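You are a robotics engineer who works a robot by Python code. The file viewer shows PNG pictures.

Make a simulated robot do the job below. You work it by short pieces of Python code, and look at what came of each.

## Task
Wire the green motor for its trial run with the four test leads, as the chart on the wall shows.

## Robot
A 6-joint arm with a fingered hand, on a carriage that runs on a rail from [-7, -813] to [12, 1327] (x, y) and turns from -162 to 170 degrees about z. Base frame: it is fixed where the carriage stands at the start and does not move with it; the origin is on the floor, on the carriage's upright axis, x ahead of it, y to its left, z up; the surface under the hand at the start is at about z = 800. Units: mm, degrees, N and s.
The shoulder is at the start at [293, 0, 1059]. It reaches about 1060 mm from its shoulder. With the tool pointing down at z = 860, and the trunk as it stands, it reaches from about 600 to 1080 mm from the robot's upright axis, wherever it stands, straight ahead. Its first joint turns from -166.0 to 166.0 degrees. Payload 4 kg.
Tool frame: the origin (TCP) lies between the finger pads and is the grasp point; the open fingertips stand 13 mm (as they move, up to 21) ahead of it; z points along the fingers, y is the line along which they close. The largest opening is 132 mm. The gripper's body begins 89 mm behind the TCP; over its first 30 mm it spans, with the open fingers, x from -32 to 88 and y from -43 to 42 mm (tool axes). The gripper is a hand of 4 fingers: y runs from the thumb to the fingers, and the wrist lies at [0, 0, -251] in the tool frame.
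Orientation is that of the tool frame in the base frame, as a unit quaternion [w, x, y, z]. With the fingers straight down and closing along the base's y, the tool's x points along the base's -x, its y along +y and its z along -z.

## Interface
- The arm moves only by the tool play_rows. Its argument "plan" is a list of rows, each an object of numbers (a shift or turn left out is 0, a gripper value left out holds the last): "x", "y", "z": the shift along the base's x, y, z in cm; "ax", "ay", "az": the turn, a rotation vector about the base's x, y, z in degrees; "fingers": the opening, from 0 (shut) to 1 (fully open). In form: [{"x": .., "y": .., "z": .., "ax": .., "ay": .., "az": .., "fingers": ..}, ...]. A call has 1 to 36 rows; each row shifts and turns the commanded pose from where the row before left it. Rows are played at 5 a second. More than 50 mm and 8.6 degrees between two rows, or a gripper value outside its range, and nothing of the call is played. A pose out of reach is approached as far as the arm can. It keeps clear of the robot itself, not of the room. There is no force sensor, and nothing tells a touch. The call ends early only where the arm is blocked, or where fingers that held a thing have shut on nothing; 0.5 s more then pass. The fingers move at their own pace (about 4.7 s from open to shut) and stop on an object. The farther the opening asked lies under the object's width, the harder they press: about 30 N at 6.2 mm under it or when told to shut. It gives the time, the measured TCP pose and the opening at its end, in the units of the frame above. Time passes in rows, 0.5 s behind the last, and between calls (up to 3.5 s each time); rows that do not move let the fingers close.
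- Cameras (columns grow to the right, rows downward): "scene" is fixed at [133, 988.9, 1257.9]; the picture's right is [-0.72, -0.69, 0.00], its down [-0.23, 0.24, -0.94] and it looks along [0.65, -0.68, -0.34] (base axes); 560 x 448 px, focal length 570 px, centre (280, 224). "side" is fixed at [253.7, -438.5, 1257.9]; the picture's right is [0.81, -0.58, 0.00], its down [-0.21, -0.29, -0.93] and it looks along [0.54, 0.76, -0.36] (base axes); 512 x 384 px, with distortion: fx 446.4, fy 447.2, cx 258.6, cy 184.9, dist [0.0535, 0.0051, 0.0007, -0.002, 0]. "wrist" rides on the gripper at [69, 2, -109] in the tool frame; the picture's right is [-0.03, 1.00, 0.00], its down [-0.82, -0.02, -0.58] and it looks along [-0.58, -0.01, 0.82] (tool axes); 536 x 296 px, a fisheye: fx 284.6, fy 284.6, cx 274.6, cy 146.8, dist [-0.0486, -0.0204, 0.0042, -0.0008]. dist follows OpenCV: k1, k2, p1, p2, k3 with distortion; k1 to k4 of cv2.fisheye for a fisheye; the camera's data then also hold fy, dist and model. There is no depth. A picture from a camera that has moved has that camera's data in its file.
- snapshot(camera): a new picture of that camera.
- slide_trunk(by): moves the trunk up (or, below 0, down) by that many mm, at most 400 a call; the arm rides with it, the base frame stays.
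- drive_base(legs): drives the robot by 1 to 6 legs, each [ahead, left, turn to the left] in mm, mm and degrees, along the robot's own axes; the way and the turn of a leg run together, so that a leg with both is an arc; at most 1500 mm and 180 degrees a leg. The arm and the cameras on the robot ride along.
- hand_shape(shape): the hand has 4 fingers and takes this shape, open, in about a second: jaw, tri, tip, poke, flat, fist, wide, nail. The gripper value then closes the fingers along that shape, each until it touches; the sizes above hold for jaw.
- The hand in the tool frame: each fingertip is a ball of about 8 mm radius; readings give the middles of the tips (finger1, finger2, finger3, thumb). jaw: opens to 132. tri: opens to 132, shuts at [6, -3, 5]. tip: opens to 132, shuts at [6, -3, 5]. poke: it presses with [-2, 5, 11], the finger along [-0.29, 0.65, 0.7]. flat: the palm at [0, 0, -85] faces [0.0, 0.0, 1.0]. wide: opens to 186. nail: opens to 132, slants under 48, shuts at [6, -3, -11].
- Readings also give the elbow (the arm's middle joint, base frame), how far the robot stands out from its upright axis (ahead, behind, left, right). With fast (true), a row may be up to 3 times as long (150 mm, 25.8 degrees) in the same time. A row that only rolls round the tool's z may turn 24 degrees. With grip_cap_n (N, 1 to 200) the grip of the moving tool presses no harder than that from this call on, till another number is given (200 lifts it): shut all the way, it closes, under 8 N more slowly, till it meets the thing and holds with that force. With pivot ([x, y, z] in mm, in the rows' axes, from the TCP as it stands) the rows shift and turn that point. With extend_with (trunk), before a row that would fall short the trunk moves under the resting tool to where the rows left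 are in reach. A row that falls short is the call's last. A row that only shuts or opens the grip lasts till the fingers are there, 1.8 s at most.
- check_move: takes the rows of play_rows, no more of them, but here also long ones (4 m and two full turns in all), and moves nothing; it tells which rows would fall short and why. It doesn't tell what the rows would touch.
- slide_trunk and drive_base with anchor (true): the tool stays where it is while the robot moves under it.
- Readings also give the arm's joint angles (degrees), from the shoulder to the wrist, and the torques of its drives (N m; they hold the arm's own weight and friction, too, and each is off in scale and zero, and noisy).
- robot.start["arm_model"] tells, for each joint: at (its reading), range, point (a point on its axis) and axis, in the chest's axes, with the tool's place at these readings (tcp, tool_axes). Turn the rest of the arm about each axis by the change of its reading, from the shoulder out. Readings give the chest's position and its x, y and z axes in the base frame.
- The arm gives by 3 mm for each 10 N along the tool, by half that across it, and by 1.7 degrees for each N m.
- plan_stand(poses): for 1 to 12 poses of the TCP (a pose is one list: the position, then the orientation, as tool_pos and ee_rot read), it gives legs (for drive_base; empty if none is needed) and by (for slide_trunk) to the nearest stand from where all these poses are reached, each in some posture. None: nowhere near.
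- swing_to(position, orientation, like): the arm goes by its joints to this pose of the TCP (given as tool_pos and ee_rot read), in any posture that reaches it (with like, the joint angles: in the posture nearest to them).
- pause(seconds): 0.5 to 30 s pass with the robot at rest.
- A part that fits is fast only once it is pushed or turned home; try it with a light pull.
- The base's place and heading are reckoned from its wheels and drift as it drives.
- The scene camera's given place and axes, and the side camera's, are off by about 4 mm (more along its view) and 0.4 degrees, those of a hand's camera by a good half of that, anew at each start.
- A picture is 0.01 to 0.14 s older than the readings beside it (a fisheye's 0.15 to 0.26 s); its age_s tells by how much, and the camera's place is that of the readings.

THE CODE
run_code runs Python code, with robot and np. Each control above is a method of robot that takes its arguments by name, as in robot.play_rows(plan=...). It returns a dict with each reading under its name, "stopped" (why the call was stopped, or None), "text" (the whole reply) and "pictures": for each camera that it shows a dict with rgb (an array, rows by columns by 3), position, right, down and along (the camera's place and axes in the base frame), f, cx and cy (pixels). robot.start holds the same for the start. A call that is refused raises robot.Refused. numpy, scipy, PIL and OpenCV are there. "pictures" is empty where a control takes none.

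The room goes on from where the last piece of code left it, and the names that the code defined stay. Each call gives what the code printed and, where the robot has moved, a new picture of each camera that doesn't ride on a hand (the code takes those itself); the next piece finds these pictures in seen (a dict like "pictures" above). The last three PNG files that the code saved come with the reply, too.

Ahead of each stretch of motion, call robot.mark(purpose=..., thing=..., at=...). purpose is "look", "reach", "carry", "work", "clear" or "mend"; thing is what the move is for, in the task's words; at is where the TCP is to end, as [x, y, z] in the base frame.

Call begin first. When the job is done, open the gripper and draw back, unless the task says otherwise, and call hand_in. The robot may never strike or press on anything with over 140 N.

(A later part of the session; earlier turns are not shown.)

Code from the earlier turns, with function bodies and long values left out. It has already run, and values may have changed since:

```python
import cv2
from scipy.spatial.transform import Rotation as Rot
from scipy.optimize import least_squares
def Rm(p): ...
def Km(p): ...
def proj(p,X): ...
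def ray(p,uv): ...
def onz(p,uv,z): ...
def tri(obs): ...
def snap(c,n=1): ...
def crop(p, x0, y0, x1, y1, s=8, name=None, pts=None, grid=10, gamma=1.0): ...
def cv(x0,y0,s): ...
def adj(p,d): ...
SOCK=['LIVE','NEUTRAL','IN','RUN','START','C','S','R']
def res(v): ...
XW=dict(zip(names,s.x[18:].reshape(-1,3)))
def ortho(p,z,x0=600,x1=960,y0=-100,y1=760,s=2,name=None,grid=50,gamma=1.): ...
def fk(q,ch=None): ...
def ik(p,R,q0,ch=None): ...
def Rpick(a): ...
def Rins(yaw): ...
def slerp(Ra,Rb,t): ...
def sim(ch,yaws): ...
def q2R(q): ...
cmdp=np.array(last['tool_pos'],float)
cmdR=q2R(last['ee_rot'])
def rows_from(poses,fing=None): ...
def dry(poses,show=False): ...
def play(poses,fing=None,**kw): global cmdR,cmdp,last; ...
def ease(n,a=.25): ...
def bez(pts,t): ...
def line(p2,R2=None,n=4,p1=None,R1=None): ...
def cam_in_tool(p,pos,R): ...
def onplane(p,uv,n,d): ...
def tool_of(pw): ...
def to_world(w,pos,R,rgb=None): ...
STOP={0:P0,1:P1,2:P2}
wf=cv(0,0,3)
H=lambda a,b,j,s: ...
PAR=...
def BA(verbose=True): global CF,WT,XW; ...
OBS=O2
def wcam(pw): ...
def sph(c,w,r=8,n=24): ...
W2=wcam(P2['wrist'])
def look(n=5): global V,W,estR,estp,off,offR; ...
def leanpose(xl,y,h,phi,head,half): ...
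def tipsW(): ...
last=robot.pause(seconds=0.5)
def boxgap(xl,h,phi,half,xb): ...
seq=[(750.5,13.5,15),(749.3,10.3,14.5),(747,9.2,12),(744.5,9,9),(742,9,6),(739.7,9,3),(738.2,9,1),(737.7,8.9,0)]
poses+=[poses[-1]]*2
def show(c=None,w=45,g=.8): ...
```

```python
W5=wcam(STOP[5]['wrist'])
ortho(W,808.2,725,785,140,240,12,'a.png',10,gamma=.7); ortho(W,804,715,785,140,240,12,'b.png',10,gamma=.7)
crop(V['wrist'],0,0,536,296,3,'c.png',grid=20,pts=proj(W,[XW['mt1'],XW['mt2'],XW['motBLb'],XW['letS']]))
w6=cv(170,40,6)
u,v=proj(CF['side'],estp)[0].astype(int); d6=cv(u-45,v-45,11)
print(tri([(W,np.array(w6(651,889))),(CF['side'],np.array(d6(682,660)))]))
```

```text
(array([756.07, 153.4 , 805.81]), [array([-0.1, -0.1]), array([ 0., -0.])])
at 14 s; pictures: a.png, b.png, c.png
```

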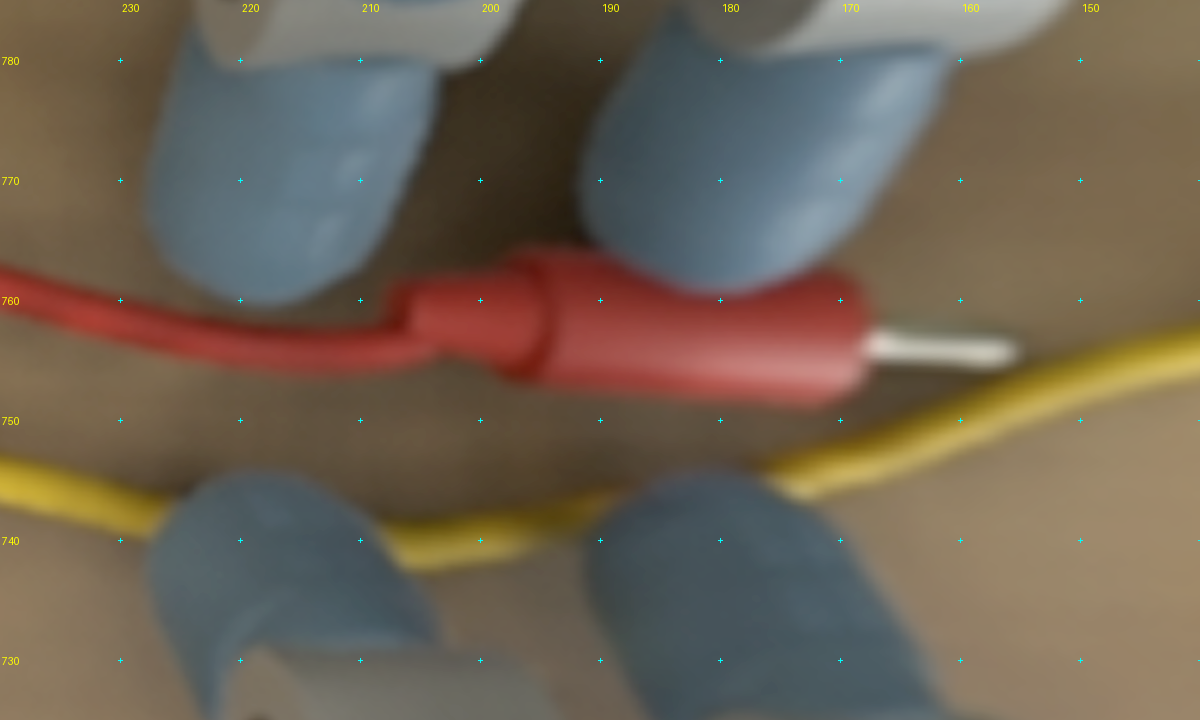

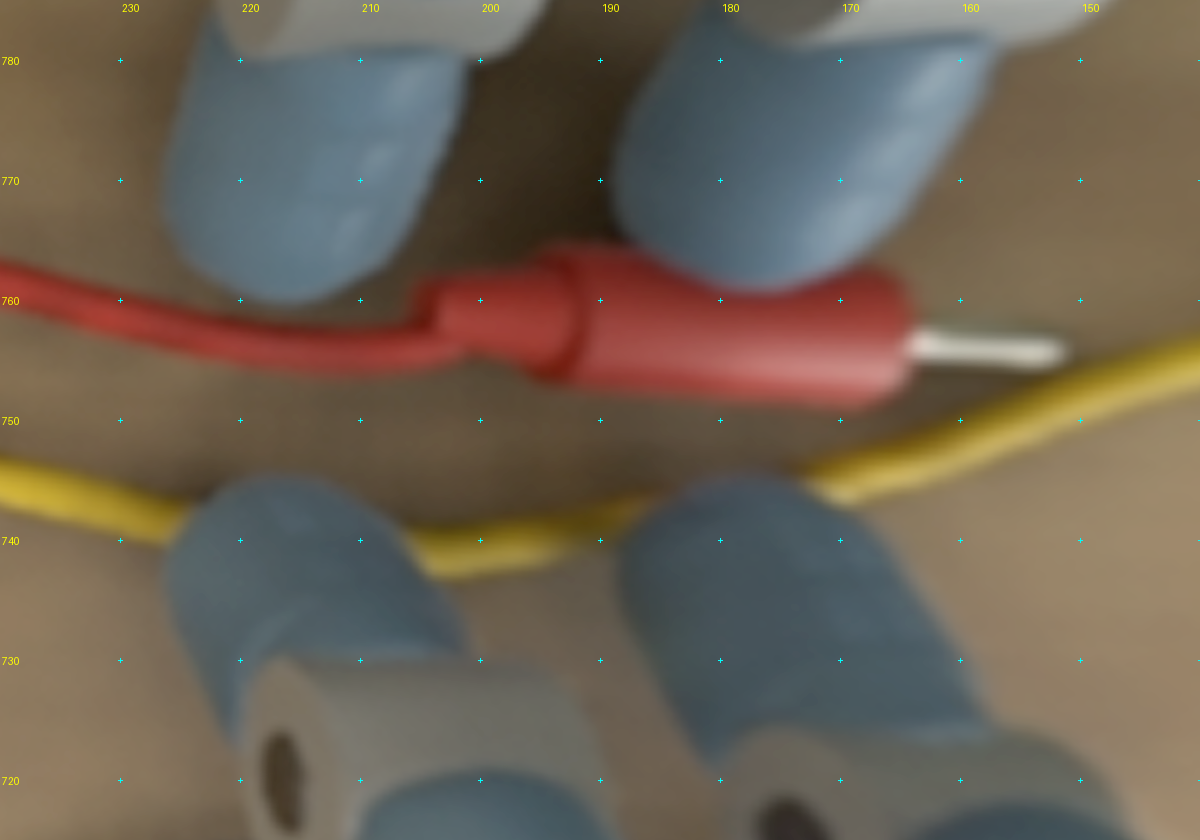

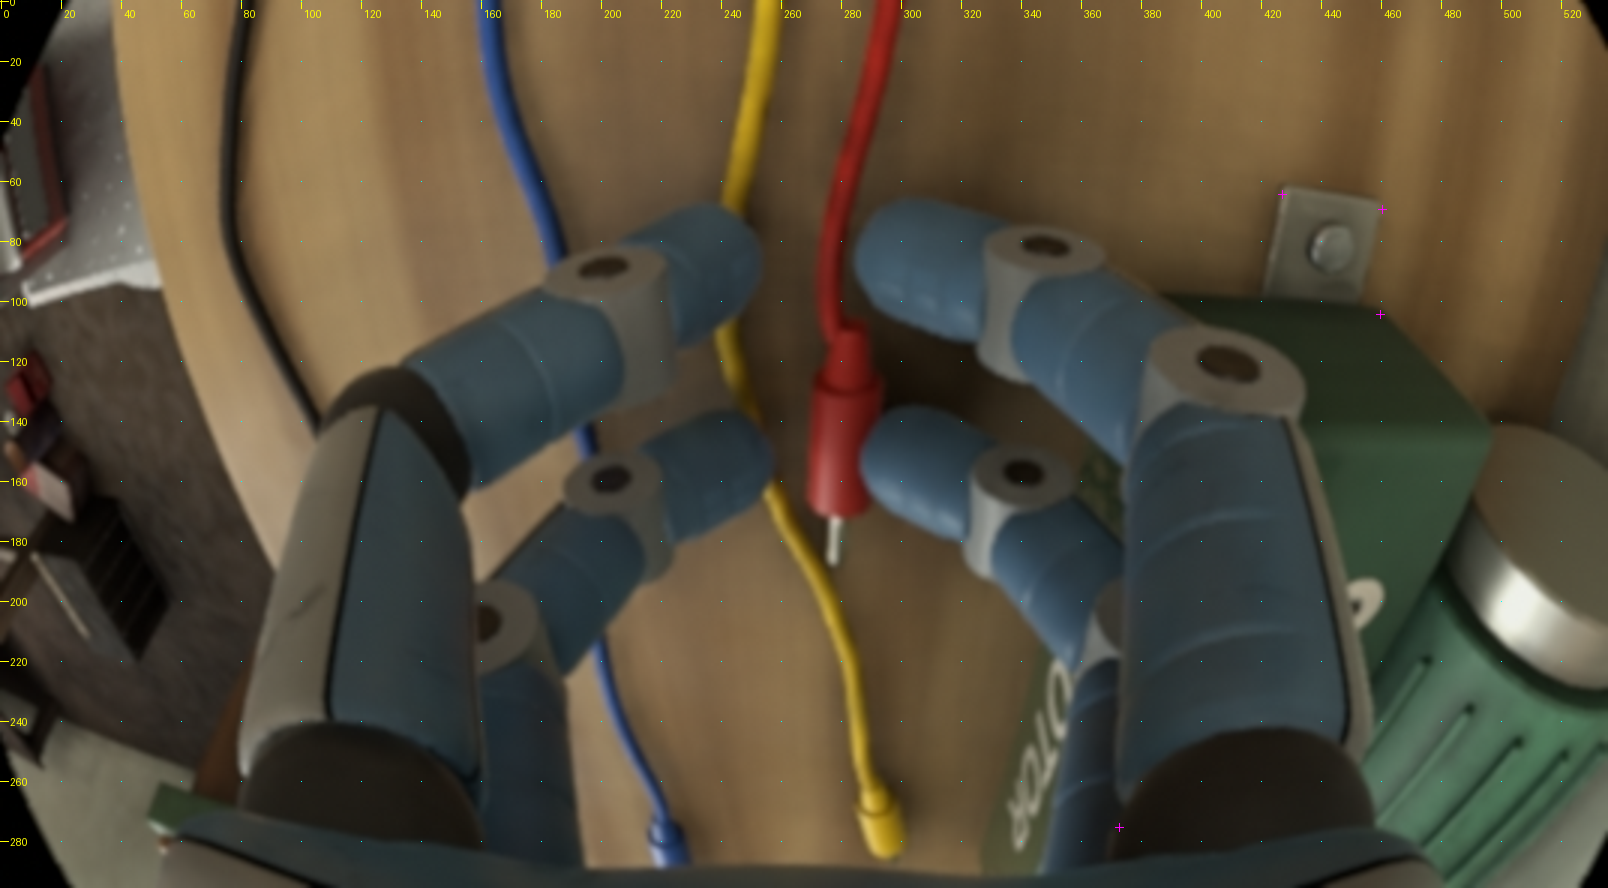

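```python
def dark_c(p,uv,r=2.2,it=4):
    g=p['rgb'].astype(float).sum(2); uv=np.array(uv,float)
    for _ in range(it):
        xs,ys=np.meshgrid(np.arange(-r,r+.01,.1),np.arange(-r,r+.01,.1)); m=xs**2+ys**2<=r*r
        a=cv2.remap(g.astype(np.float32),(uv[0]+xs).astype(np.float32),(uv[1]+ys).astype(np.float32),cv2.INTER_CUBIC)
        th=(a[m].min()+np.percentile(a[m],75))/2; w=np.clip(th-a,0,None)*m; uv=uv+[(w*xs).sum()/w.sum(),(w*ys).sum()/w.sum()]
    return uv
J14={'d':(31.0,-10.5),'m':(43.9,-41.7)}
def marks(J,side):
    L=[(a,b,j) for a in (1,-1) for b in (1,-1) for j in 'dm' if not (a==1 and b==-1)]
    return L,np.array([[18*a+side*(8.2 if j=='d' else 8.9),b*J[j][0],J[j][1]] for a,b,j in L])
def handfit(st,J):
    S=STOP[st]; p,R=tool_of(S['wrist']); D=[]
    for c,side in (('scene',1),('side',-1)):
        L,M=marks(J,side); X=p+M@R.T; U=proj(CF[c],X); O=np.array([dark_c(S[c],u) for u in U]); D.append((c,X,O))
    s=least_squares(lambda d:np.concatenate([(proj(CF[c],X+d)-O).ravel() for c,X,O in D]),np.zeros(3),loss='soft_l1',f_scale=.2)
    return s.x,np.std(s.fun)
print(handfit(2,{'d':(34.5,-10.5),'m':(45.7,-42.2)}),handfit(5,J14),handfit(6,J14))
def width(p,v,u0,u1):
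    a=p['rgb'][v-1:v+2,u0:u1].astype(float).mean(0); ch=(a[:,0]-a[:,1])/(a.sum(1)); return np.round(ch,2)
for st,v,u0 in ((2,104,264),(5,128,245),(6,134,265)):
    p=STOP[st]['wrist']; print(st,width(p,v,u0,u0+34)); Wc=wcam(p); print([12*284.6/np.linalg.norm(onz(Wc,(u0+16,v),z)-Wc['position']) for z in (808.2,805)])
crop(STOP[2]['wrist'],370,35,430,85,16,'a.png',gamma=.7,grid=5);crop(STOP[6]['wrist'],410,55,470,110,16,'b.png',gamma=.7,grid=5);crop(STOP[5]['wrist'],360,30,420,85,16,'c.png',gamma=.7,grid=5)
```

```text
(array([ 0.01, -0.33, -0.4 ]), np.float64(0.11829143645011972)) (array([-0.62, -1.22, -0.15]), np.float64(0.28198646155975565)) (array([-0.91, -0.49,  0.85]), np.float64(0.2792237801699748))
2 [0.08 0.08 0.08 0.08 0.09 0.12 0.2  0.3  0.38 0.42 0.4  0.38 0.37 0.38 0.4  0.42 0.45 0.48 0.51 0.53 0.54 0.54 0.53 0.48 0.38 0.28 0.19 0.14 0.12
 0.11 0.11 0.11 0.11 0.1 ]
[np.float64(18.122545231762704), np.float64(17.784346821982368)]
5 [0.09 0.09 0.09 0.1  0.13 0.2  0.29 0.41 0.49 0.52 0.49 0.45 0.44 0.44 0.44 0.45 0.45 0.46 0.48 0.49 0.5  0.51 0.52 0.52 0.52 0.49 0.44 0.36 0.28
 0.21 0.15 0.12 0.12 0.11]
[np.float64(22.32913428830122), np.float64(21.783069930426727)]
6 [0.1  0.1  0.1  0.14 0.2  0.31 0.41 0.46 0.46 0.43 0.4  0.39 0.39 0.41 0.42 0.43 0.44 0.46 0.48 0.5  0.52 0.53 0.55 0.56 0.59 0.58 0.54 0.47 0.41
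 0.35 0.28 0.19 0.11 0.07]
[np.float64(24.196422692616963), np.float64(23.560121998782172)]
at 14 s; pictures: a.png, b.png, c.png
```

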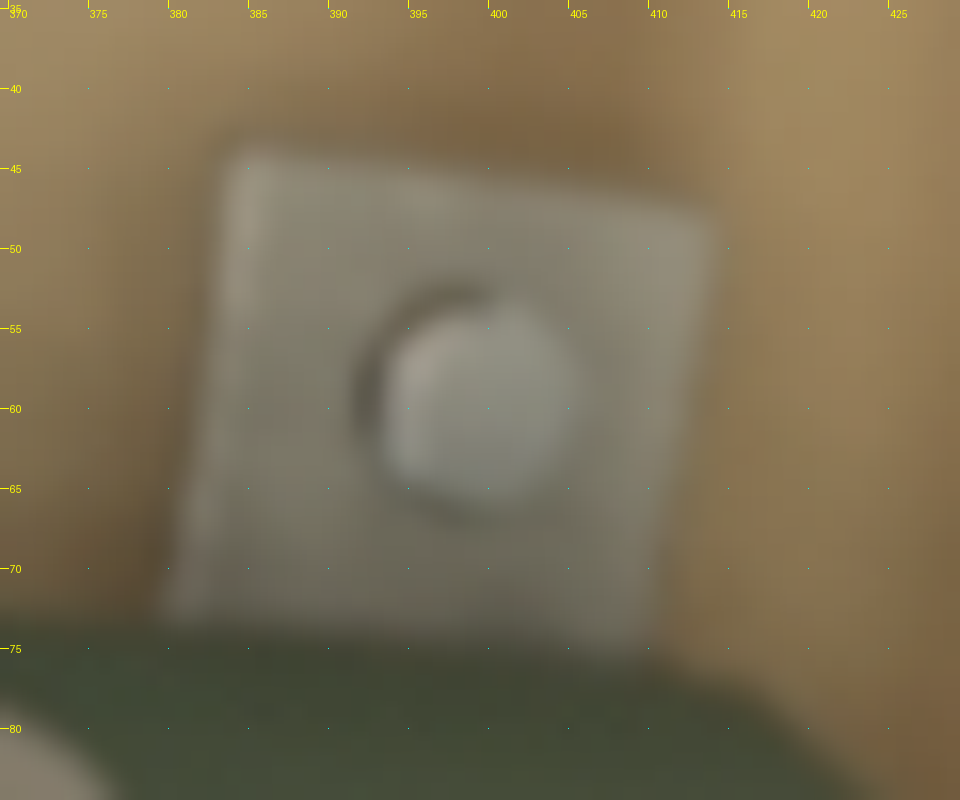

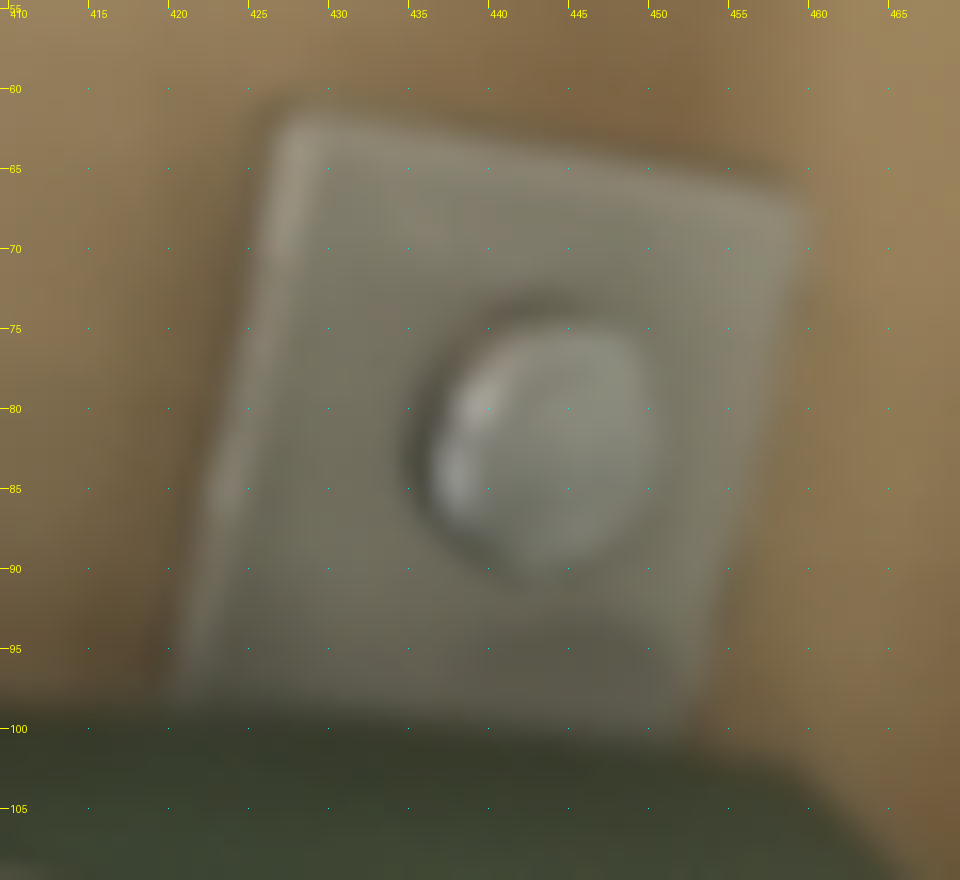

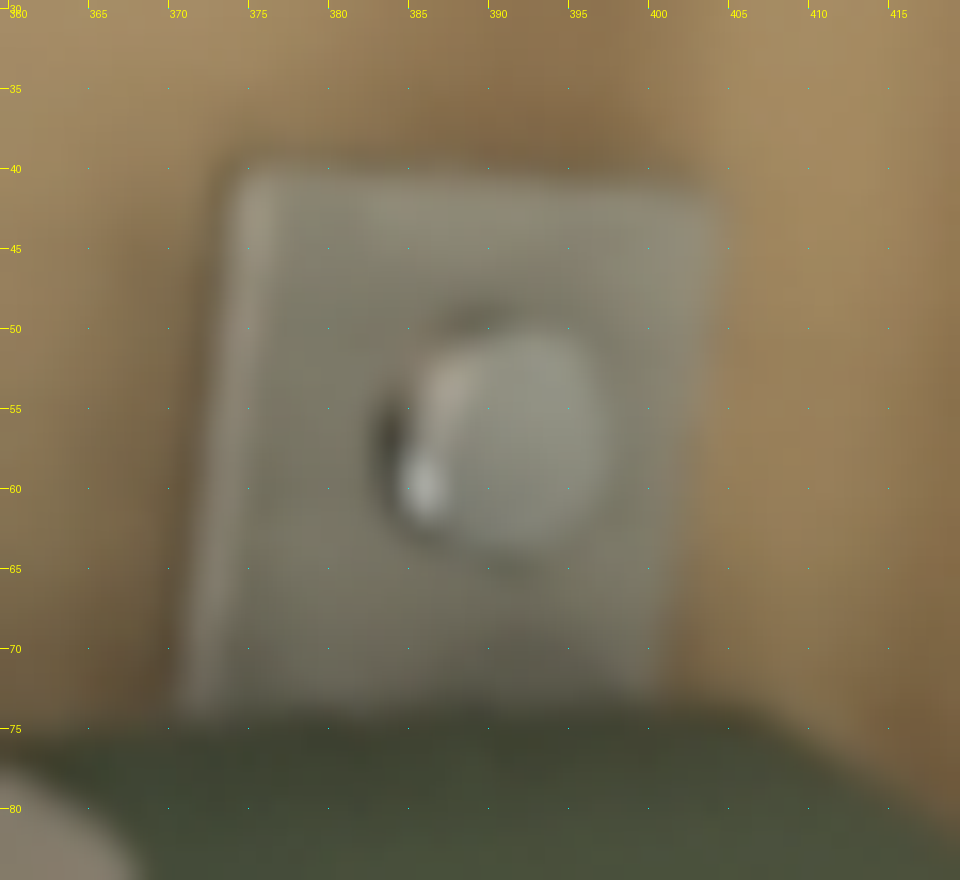

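```python
ta=cv(370,35,16);tb=cv(410,55,16);tc=cv(360,30,16)
OBS=[o for o in OBS if not (o[2] in('mt1','mt2','redRtip','redRrear'))]
for st,f,D in [(2,ta,dict(t1=(222,142),t2=(724,207),scr=(483,404))),(6,tb,dict(t1=(277,108),t2=(812,196),scr=(545,450),motBLb=(800,762))),(5,tc,dict(t1=(237,163),t2=(730,197),scr=(507,440),motBLb=(752,708)))]:
    for k,XY in D.items(): OBS.append(('wrist',st,k,f(*XY),.5 if k!='motBLb' else 1.))
OBS+=[('scene',0,'t2',cv(275,222,16)(108,594),.7),('scene',0,'t1',cv(275,222,16)(245,645),.7),('wrist',6,'motBLt',wf(1493,428),1.5)]
OBS+=[('wrist',2,'rRt',(279.8,146.5),.5),('wrist',5,'rRt',(265.3,175.6),.5),('side',0,'rRt',cv(265,205,16)(496,848),.5)]
def addmarks(st,J,tag):
    S=STOP[st]; p,R=tool_of(S['wrist'])
    for c,side in (('scene',1),('side',-1)):
        L,M=marks(J,side); U=proj(CF[c],p+M@R.T)
        for (a,b,j),u in zip(L,U):
            o=dark_c(S[c],u)
            if np.abs(o-u).max()<1.3: PAR.setdefault(j+tag,np.array(J[j],float)); OBS.append((c,st,H(a,b,j+tag,side),o,.25))
addmarks(5,J14,'14');addmarks(6,J14,'14')
BA()
for k in PAR:
    if not isinstance(k,str) or len(PAR[k])!=3 or k in SOCK+['t1','t2','scr','rRt','motBLt'] or k.endswith('b') or 'face' in k: print(k,PAR[k])
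print(WT['position'])
```

```text
cost 41.7125596629449 175
scene [ 0.01 -4.44 -2.11  0.17  0.29  0.05]
side [ 0.11  3.63  2.41 -0.07  0.03  0.  ]
mount [-3.26  1.13 -2.   -0.13  0.03 -0.23]
hw [7.98 8.84]
d132 [ 69.87 -17.21]
m132 [ 58.62 -48.88]
d22 [ 34.7  -11.09]
m22 [ 45.96 -42.98]
('st', 0) [ 0.04 -1.09 -0.16 -0.   -0.01 -0.13]
LIVE [849.5  682.36 847.11]
NEUTRAL [848.67 612.85 847.07]
IN [847.31 480.55 847.11]
RUN [846.64 418.81 847.08]
START [846.01 357.23 847.08]
C [844.31 172.1  847.11]
S [843.74 110.63 847.09]
R [843.53  48.8  847.08]
redLface [755.65 635.42 809.07]
blueLface [710.34 623.5  808.91]
yelLface [692.14 528.06 809.12]
blkLface [672.54 663.5  809.12]
capFLb [807.23 517.75 803.2 ]
capFRb [805.96 320.65 802.97]
motFLb [803.87 207.6  803.21]
motFRb [803.16  12.17 803.22]
supFRb [808.6  574.7  802.82]
supFLb [809.6  721.17 803.06]
('st', 1) [ 0.04  0.17 -0.06  0.    0.    0.02]
('st', 2) [ 0.15  0.47 -0.24  0.01  0.    0.01]
motBLt [864.73 208.5  844.25]
motBLb [863.5  209.15 803.12]
d132t [ 70.4  -17.32]
d132f [ 69.04 -17.34]
m132f [ 56.93 -49.24]
d22t [ 28.59 -15.44]
d22f [ 34.54 -11.36]
m22f [ 45.55 -43.18]
d14 [ 30.95 -10.95]
m14 [ 43.06 -42.55]
t1 [833.05 231.69 803.87]
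t2 [857.67 231.19 803.22]
scr [846.14 221.37 805.24]
('st', 6) [-0.14 -0.17  0.66  0.   -0.02 -0.03]
('st', 5) [-0.04 -0.44 -0.2   0.    0.03  0.02]
rRt [765.75 152.48 808.49]
[  66.74    3.43 -111.3 ]
at 14 s; pictures: none, as the robot has not moved
```

```python
def stpose(st):
    p,R=tool_of(STOP[st]['wrist']); d=PAR.get(('st',st),np.zeros(6)); return p+d[:3],Rot.from_rotvec(np.radians(d[3:])).as_matrix()@R
def tipov(st,c,half,box,s,name,z=4.8):
    p,R=stpose(st); pts=sum([sph(p+R@np.array([18*a,half*b,z]),CF[c],n=16) for a in (1,-1) for b in (1,-1)],[])
    crop(STOP[st][c],*box,s,name,pts=proj(CF[c],pts),gamma=.7)
tipov(0,'scene',73.9,(245,130,370,190),13,'a.png');tipov(2,'side',19,(255,205,305,240),24,'b.png');tipov(2,'scene',19,(300,220,350,255),24,'c.png')
```

```text
at 14 s; pictures: a.png, b.png, c.png
```

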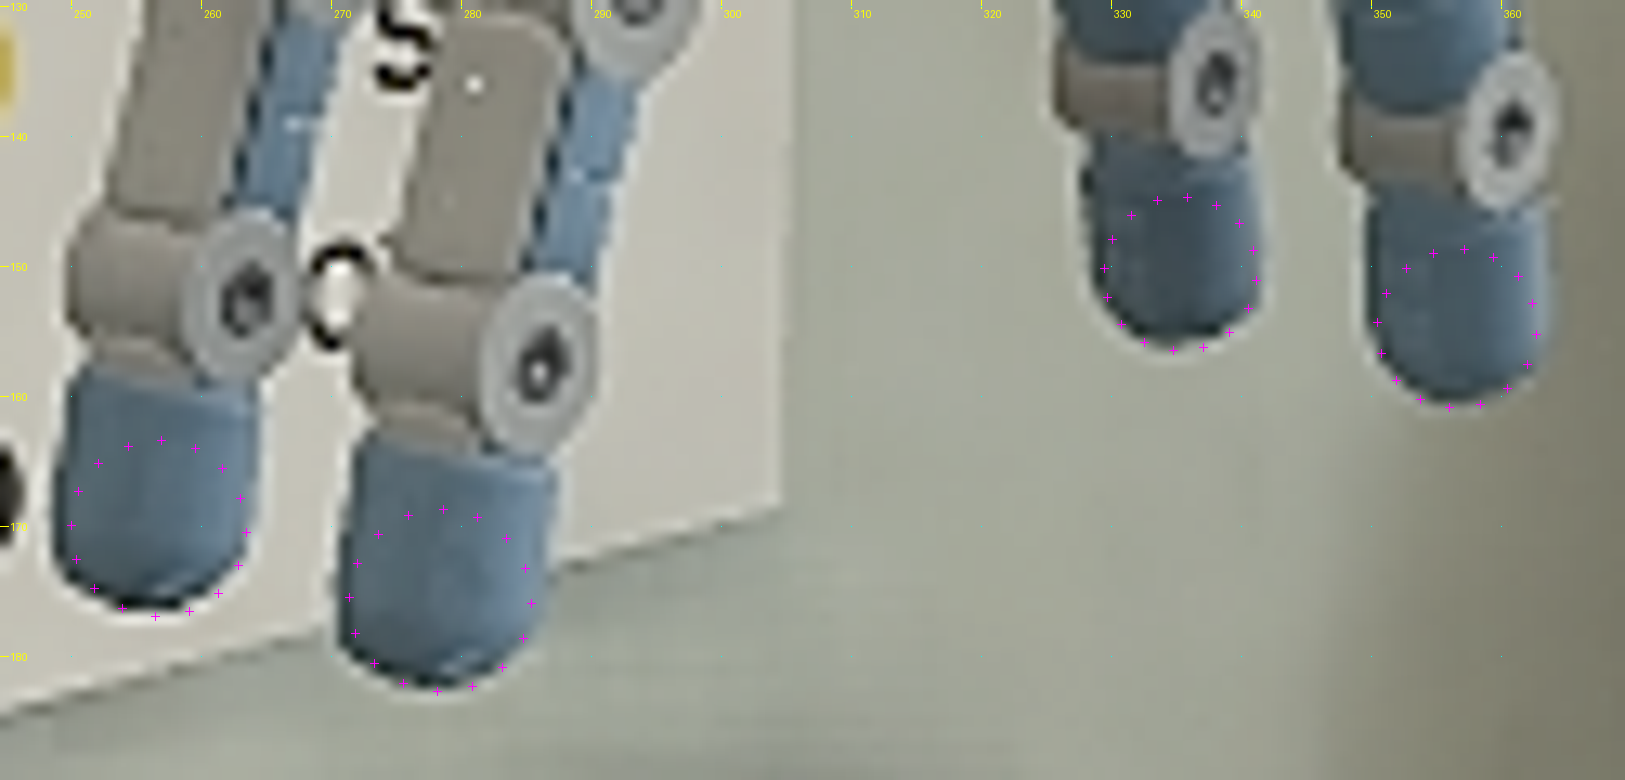

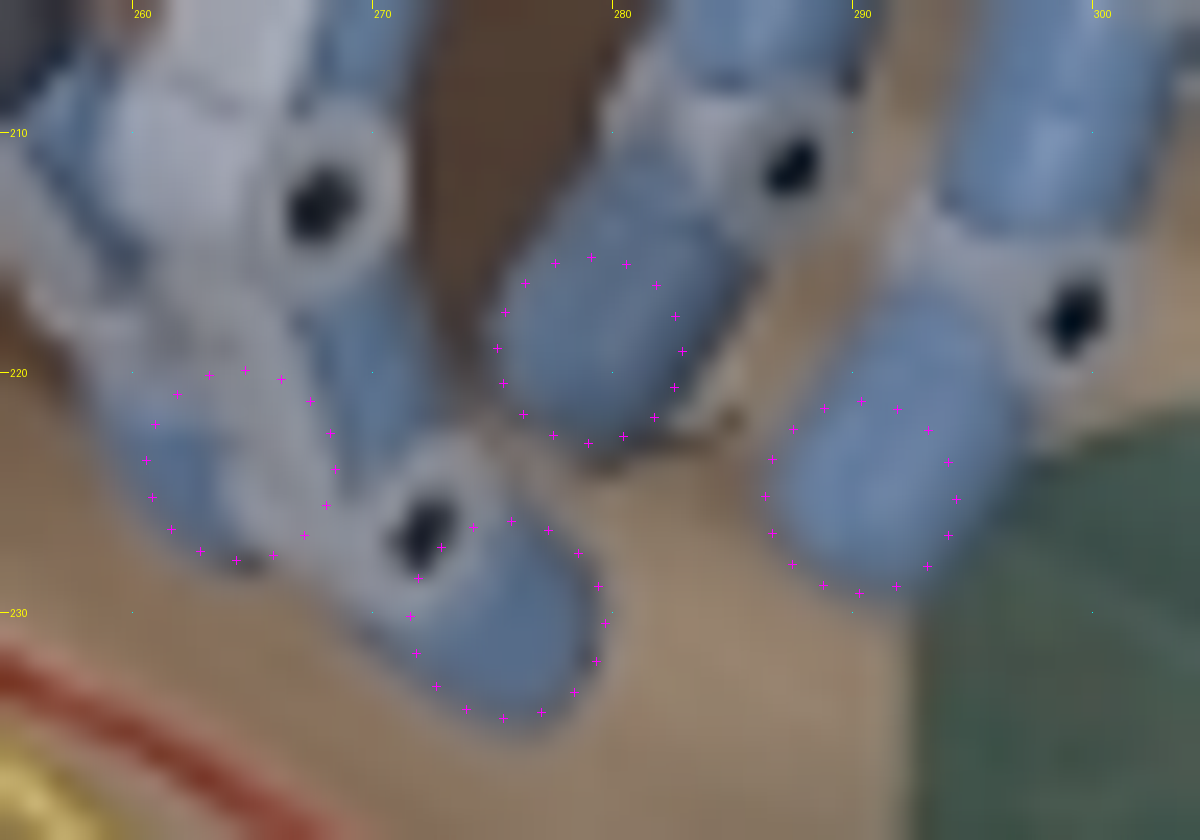

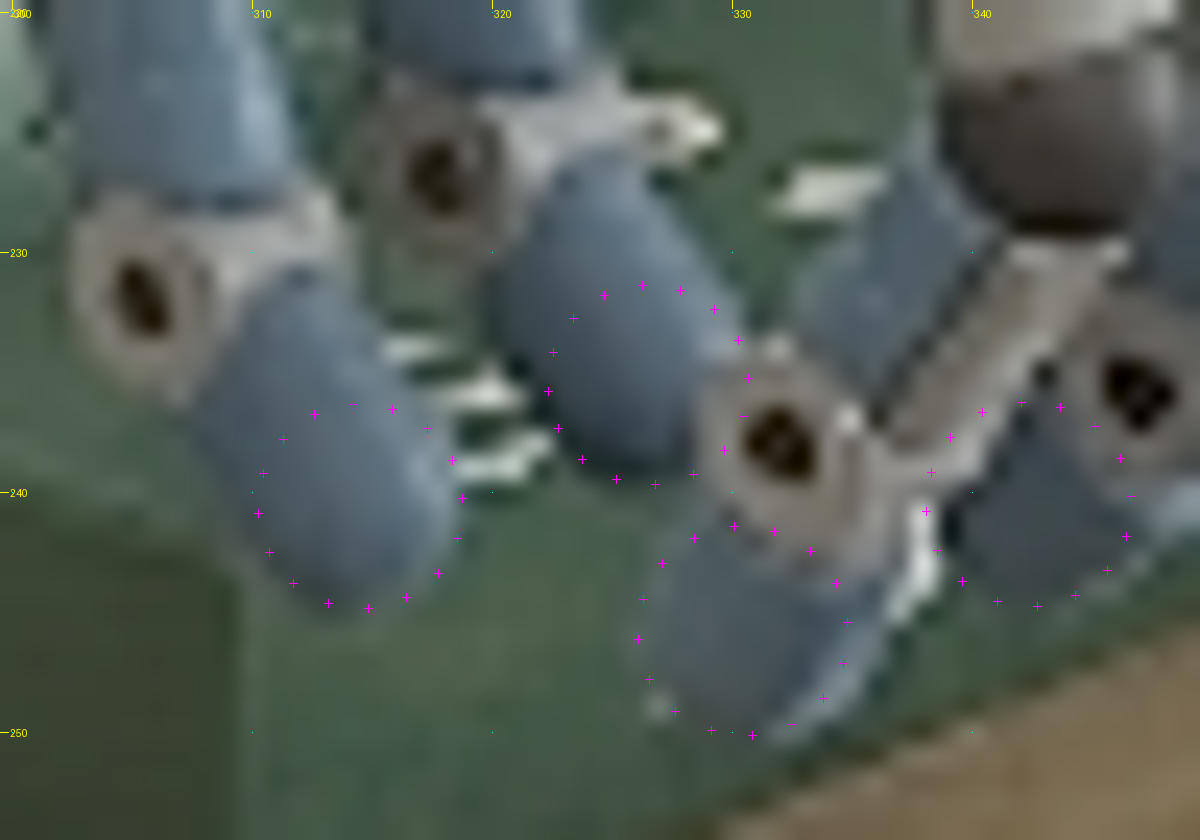

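```python
ZT=802.7
def lp(xm,y,h,phi,head):
    # mid point between the fingertips at (xm,y), h over the bench
    R=Rot.from_euler('y',-phi,degrees=True).as_matrix()@Rpick(head)
    return np.array([xm,y,ZT+h])-R@np.array([0,0,4.8]),R
o=off.copy(); o[2]=-0.2
poses=[]
for a in [(753.2,201.8,12.3,.5,-90),(754.8,202.2,14.6,1.7,-91),(757.3,202.7,14.4,3,-92),(758.6,203,12,3.5,-92.5),(758.6,203,9.7,3.5,-92.5),(758.6,203,8.4,3.5,-92.5)]:
    p,R=lp(*a); poses.append((p+o,R))
print(boxgap(757.8-15,7.8,3.5,15,804))
poses+=[poses[-1]]*2
dry(poses)
robot.mark(purpose='reach',thing='red test lead, right plug',at=[759,203,816])
play(poses); look(); print(tipsW()); print(handfit(len(STOP)-1,{'d':PAR['d14'],'m':PAR['m14']}))
show()
```

```text
(array([772.74,   9.63]), np.float64(1.2367435122934491))
rows 8 maxstep mm 3.7 deg 1.6 jstep [0. 1. 1. 0. 2. 1.] margin [158.  85.  24. 163.  90. 166.] end [  6.  33. 123.   1.  21.  -4.]
t 15.6 stopped None cmd [760.63 202.16 815.69] meas-cmd [-2.33  1.14  1.91] rot [ 0.01  0.34 -0.01] open 14.0
  tips [[18.0, 15.4, 5.8], [-18.6, 14.2, 5.1], [-17.7, -15.4, 4.8], [18.0, -15.9, 5.1]] 
  q [5.5, 32.5, 0.0, 123.5, 0.7, 20.8, -3.8] tau [-0.31, -19.48, -0.82, -5.02, 0.03, -0.23, -0.03]
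stop 7 est [757.21 202.97 815.96] off [ 3.42 -0.81 -0.27] rotoff [ 0.16 -0.15  0.1 ]
[[773.72 220.24 811.07]
 [770.83 183.73 811.7 ]
 [741.33 185.97 810.28]
 [742.47 221.66 809.94]]
(array([-0.08,  0.34,  1.59]), np.float64(0.14451978969545368))
at 16 s; pictures: scene, side, a.png, b.png, c.png
```

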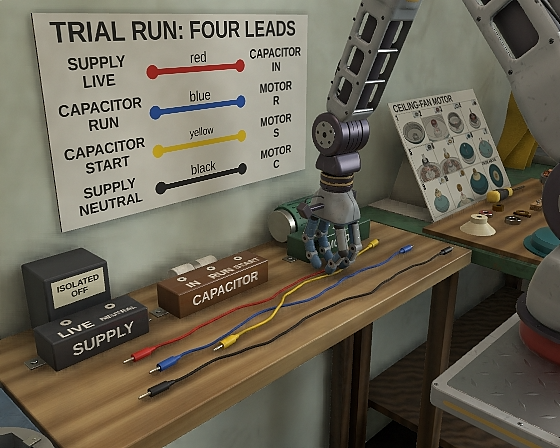

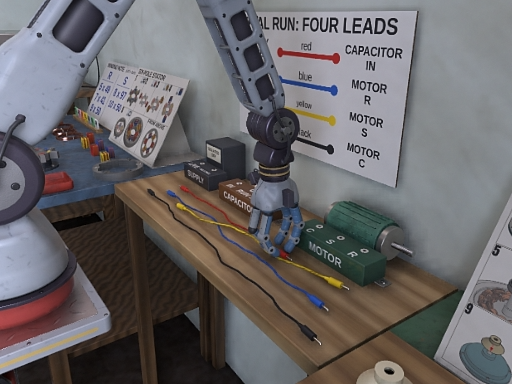

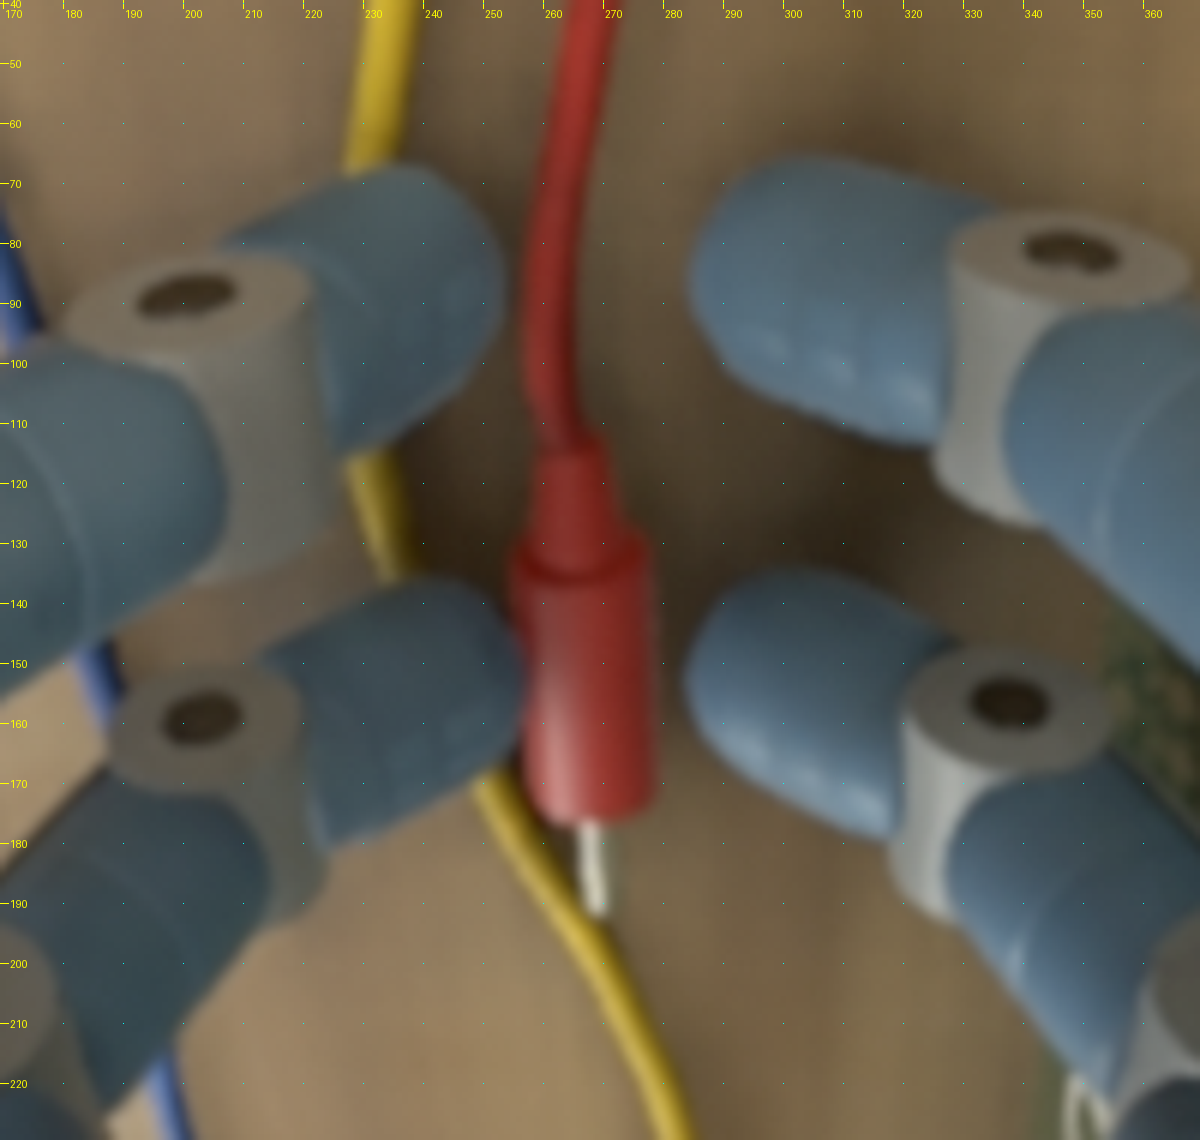

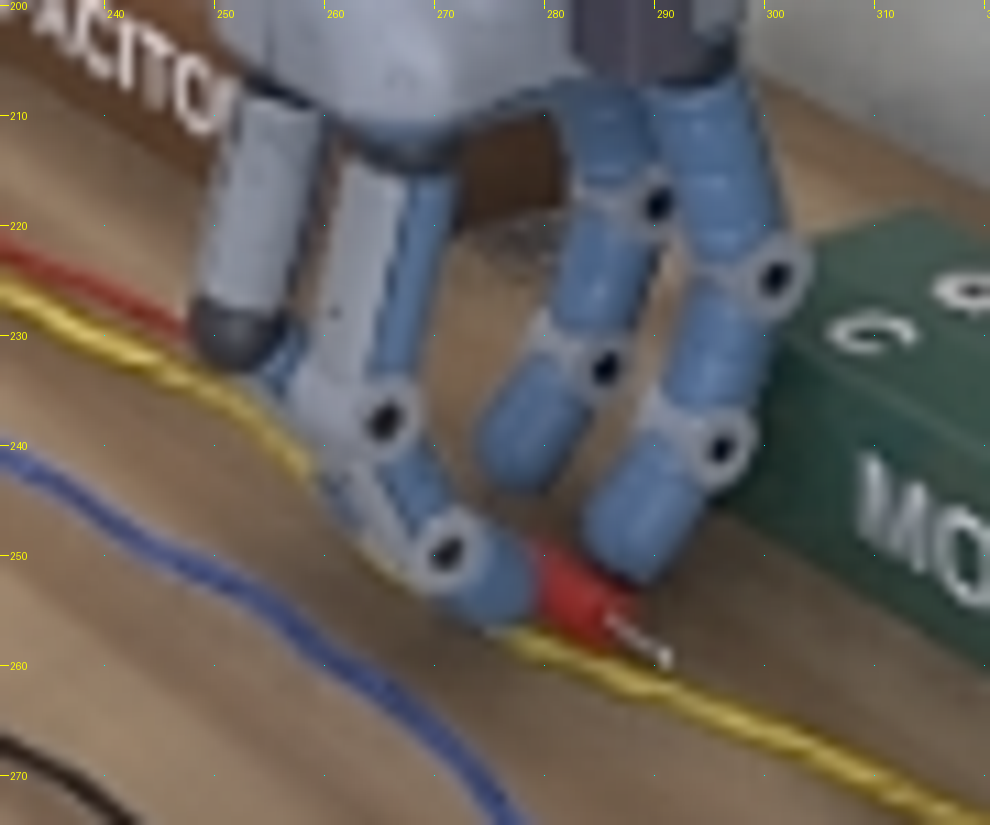

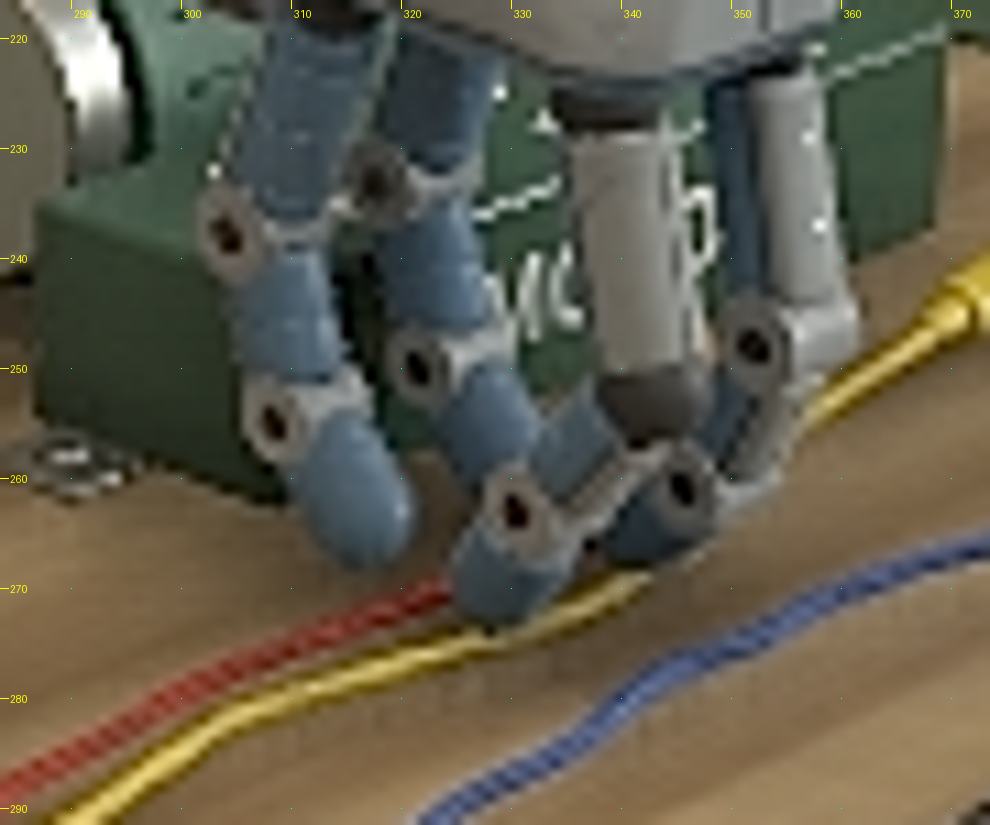

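```python
JJ={'d':PAR['d14'],'m':PAR['m14']}
o=np.array([3.2,-.8,-.2]); poses=[]
for a in [(757.3,203,7.9,2.4,-92.5),(757.1,203,7.3,1.2,-92.5),(757,203,7.0,.5,-92.5)]:
    p,R=lp(*a); poses.append((p+o,R))
poses+=[poses[-1]]*3
robot.mark(purpose='reach',thing='red test lead, right plug',at=[757,203,815])
play(poses,0.0,grip_cap_n=15); look(); print(handfit(len(STOP)-1,{'d':(28.7,-11),'m':(42,-42.4)}))
show()
```

```text
t 17.3 stopped None cmd [760.16 202.2  814.3 ] meas-cmd [-1.96  1.9   1.3 ] rot [-0.18 -0.14 -0.09] open 0.0
  tips [[18.5, 8.5, 5.6], [-18.3, 8.7, 4.9], [-17.5, -11.6, 4.7], [17.9, -3.1, 5.8]] 
  q [5.1, 33.4, 0.0, 121.5, -0.5, 24.4, -2.3] tau [-0.06, -19.63, -0.64, -4.97, 0.33, -0.3, -0.11]
stop 8 est [757.92 204.74 815.31] off [ 2.23 -2.54 -1.01] rotoff [0.23 0.31 0.06]
(array([-2.3 , -0.39,  0.4 ]), np.float64(0.8260801641756588))
at 17 s; pictures: scene, side, a.png, b.png, c.png
```

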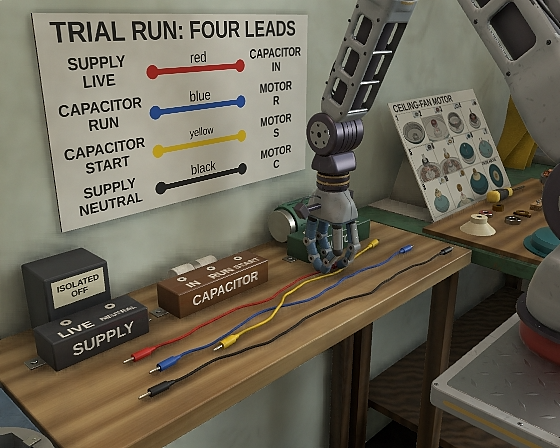

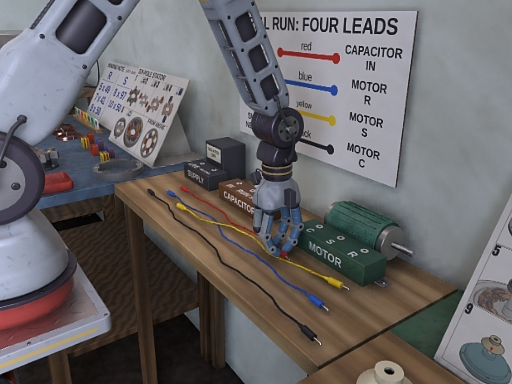

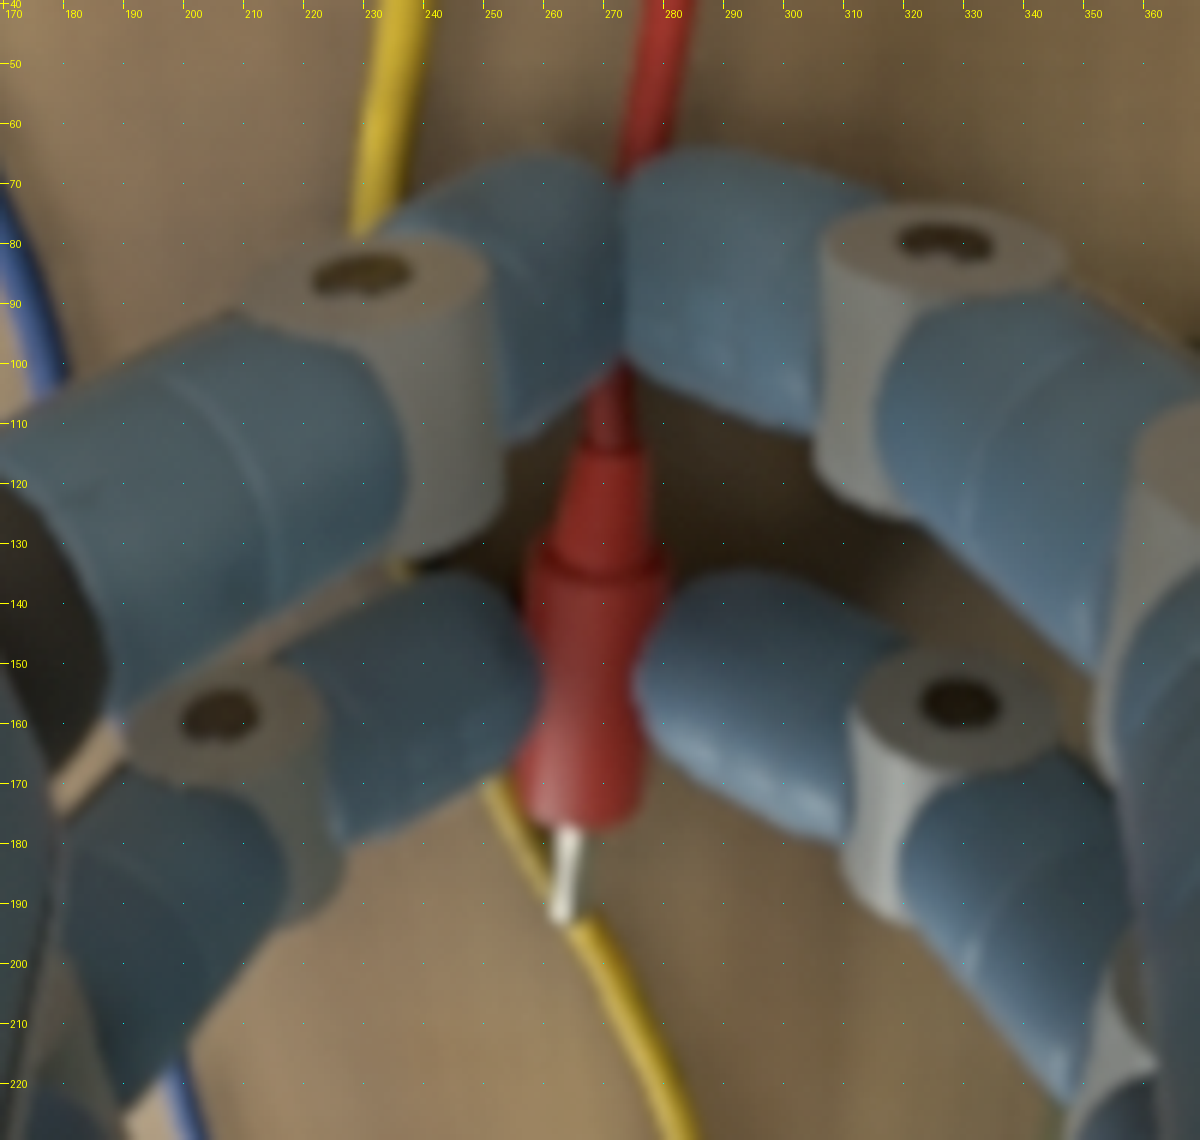

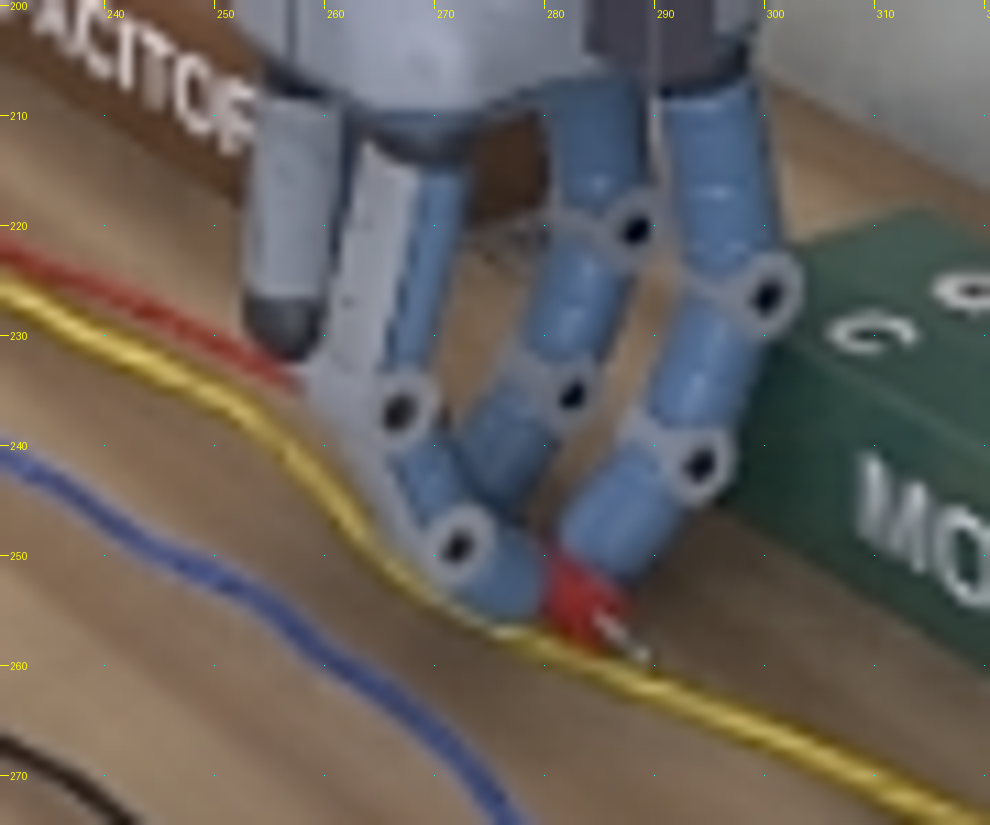

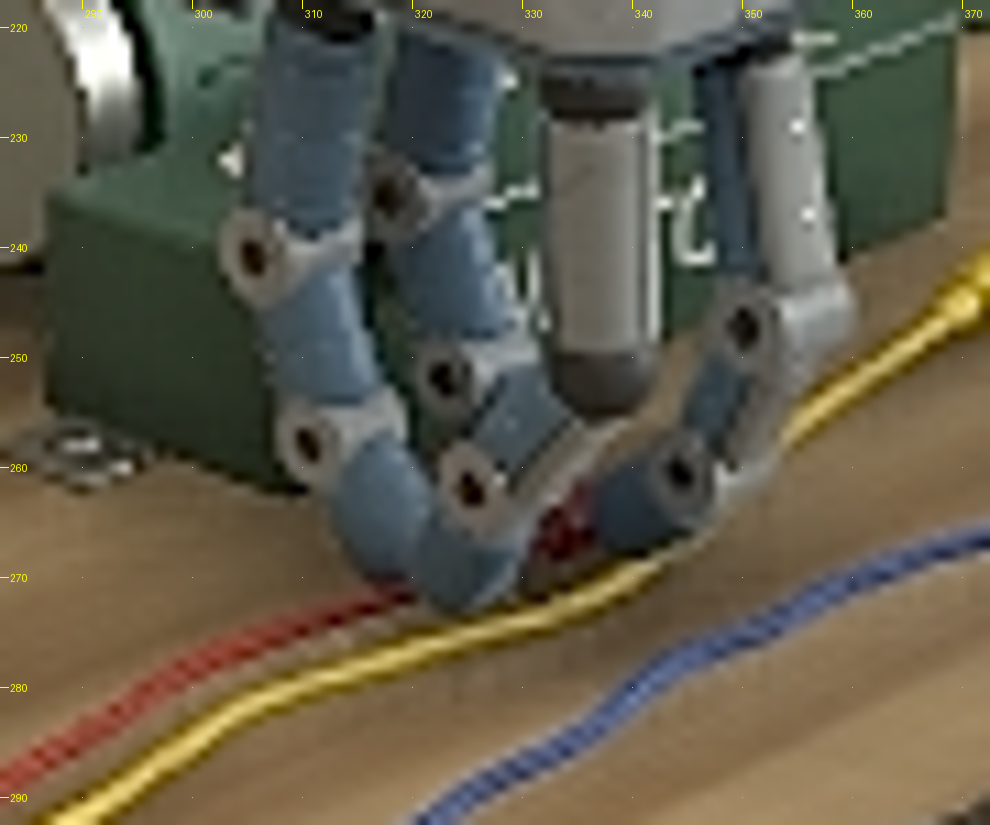

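```python
robot.mark(purpose='carry',thing='red test lead, right plug',at=[757,205,840])
poses=[(cmdp+[0,y,z],cmdR) for y,z in ((0,4),(0,11),(1,19),(2,25))]; poses+=[poses[-1]]*2
play(poses); look(); show()
```

```text
t 19.0 stopped None cmd [760.16 204.2  839.3 ] meas-cmd [-1.96  1.7   0.5 ] rot [-0.01 -0.15 -0.09] open 0.0
  tips [[18.5, 8.5, 5.6], [-18.2, 7.3, 3.8], [-17.9, -8.3, 4.1], [17.9, -3.1, 5.8]] 
  q [5.0, 30.6, 0.0, 121.5, -0.2, 27.2, -2.4] tau [-0.29, -20.37, -0.82, -5.49, 0.11, 0.01, -0.05]
stop 9 est [756.75 205.17 838.67] off [ 3.41 -0.97  0.63] rotoff [0.11 0.28 0.07]
at 19 s; pictures: scene, side, a.png, b.png, c.png
```

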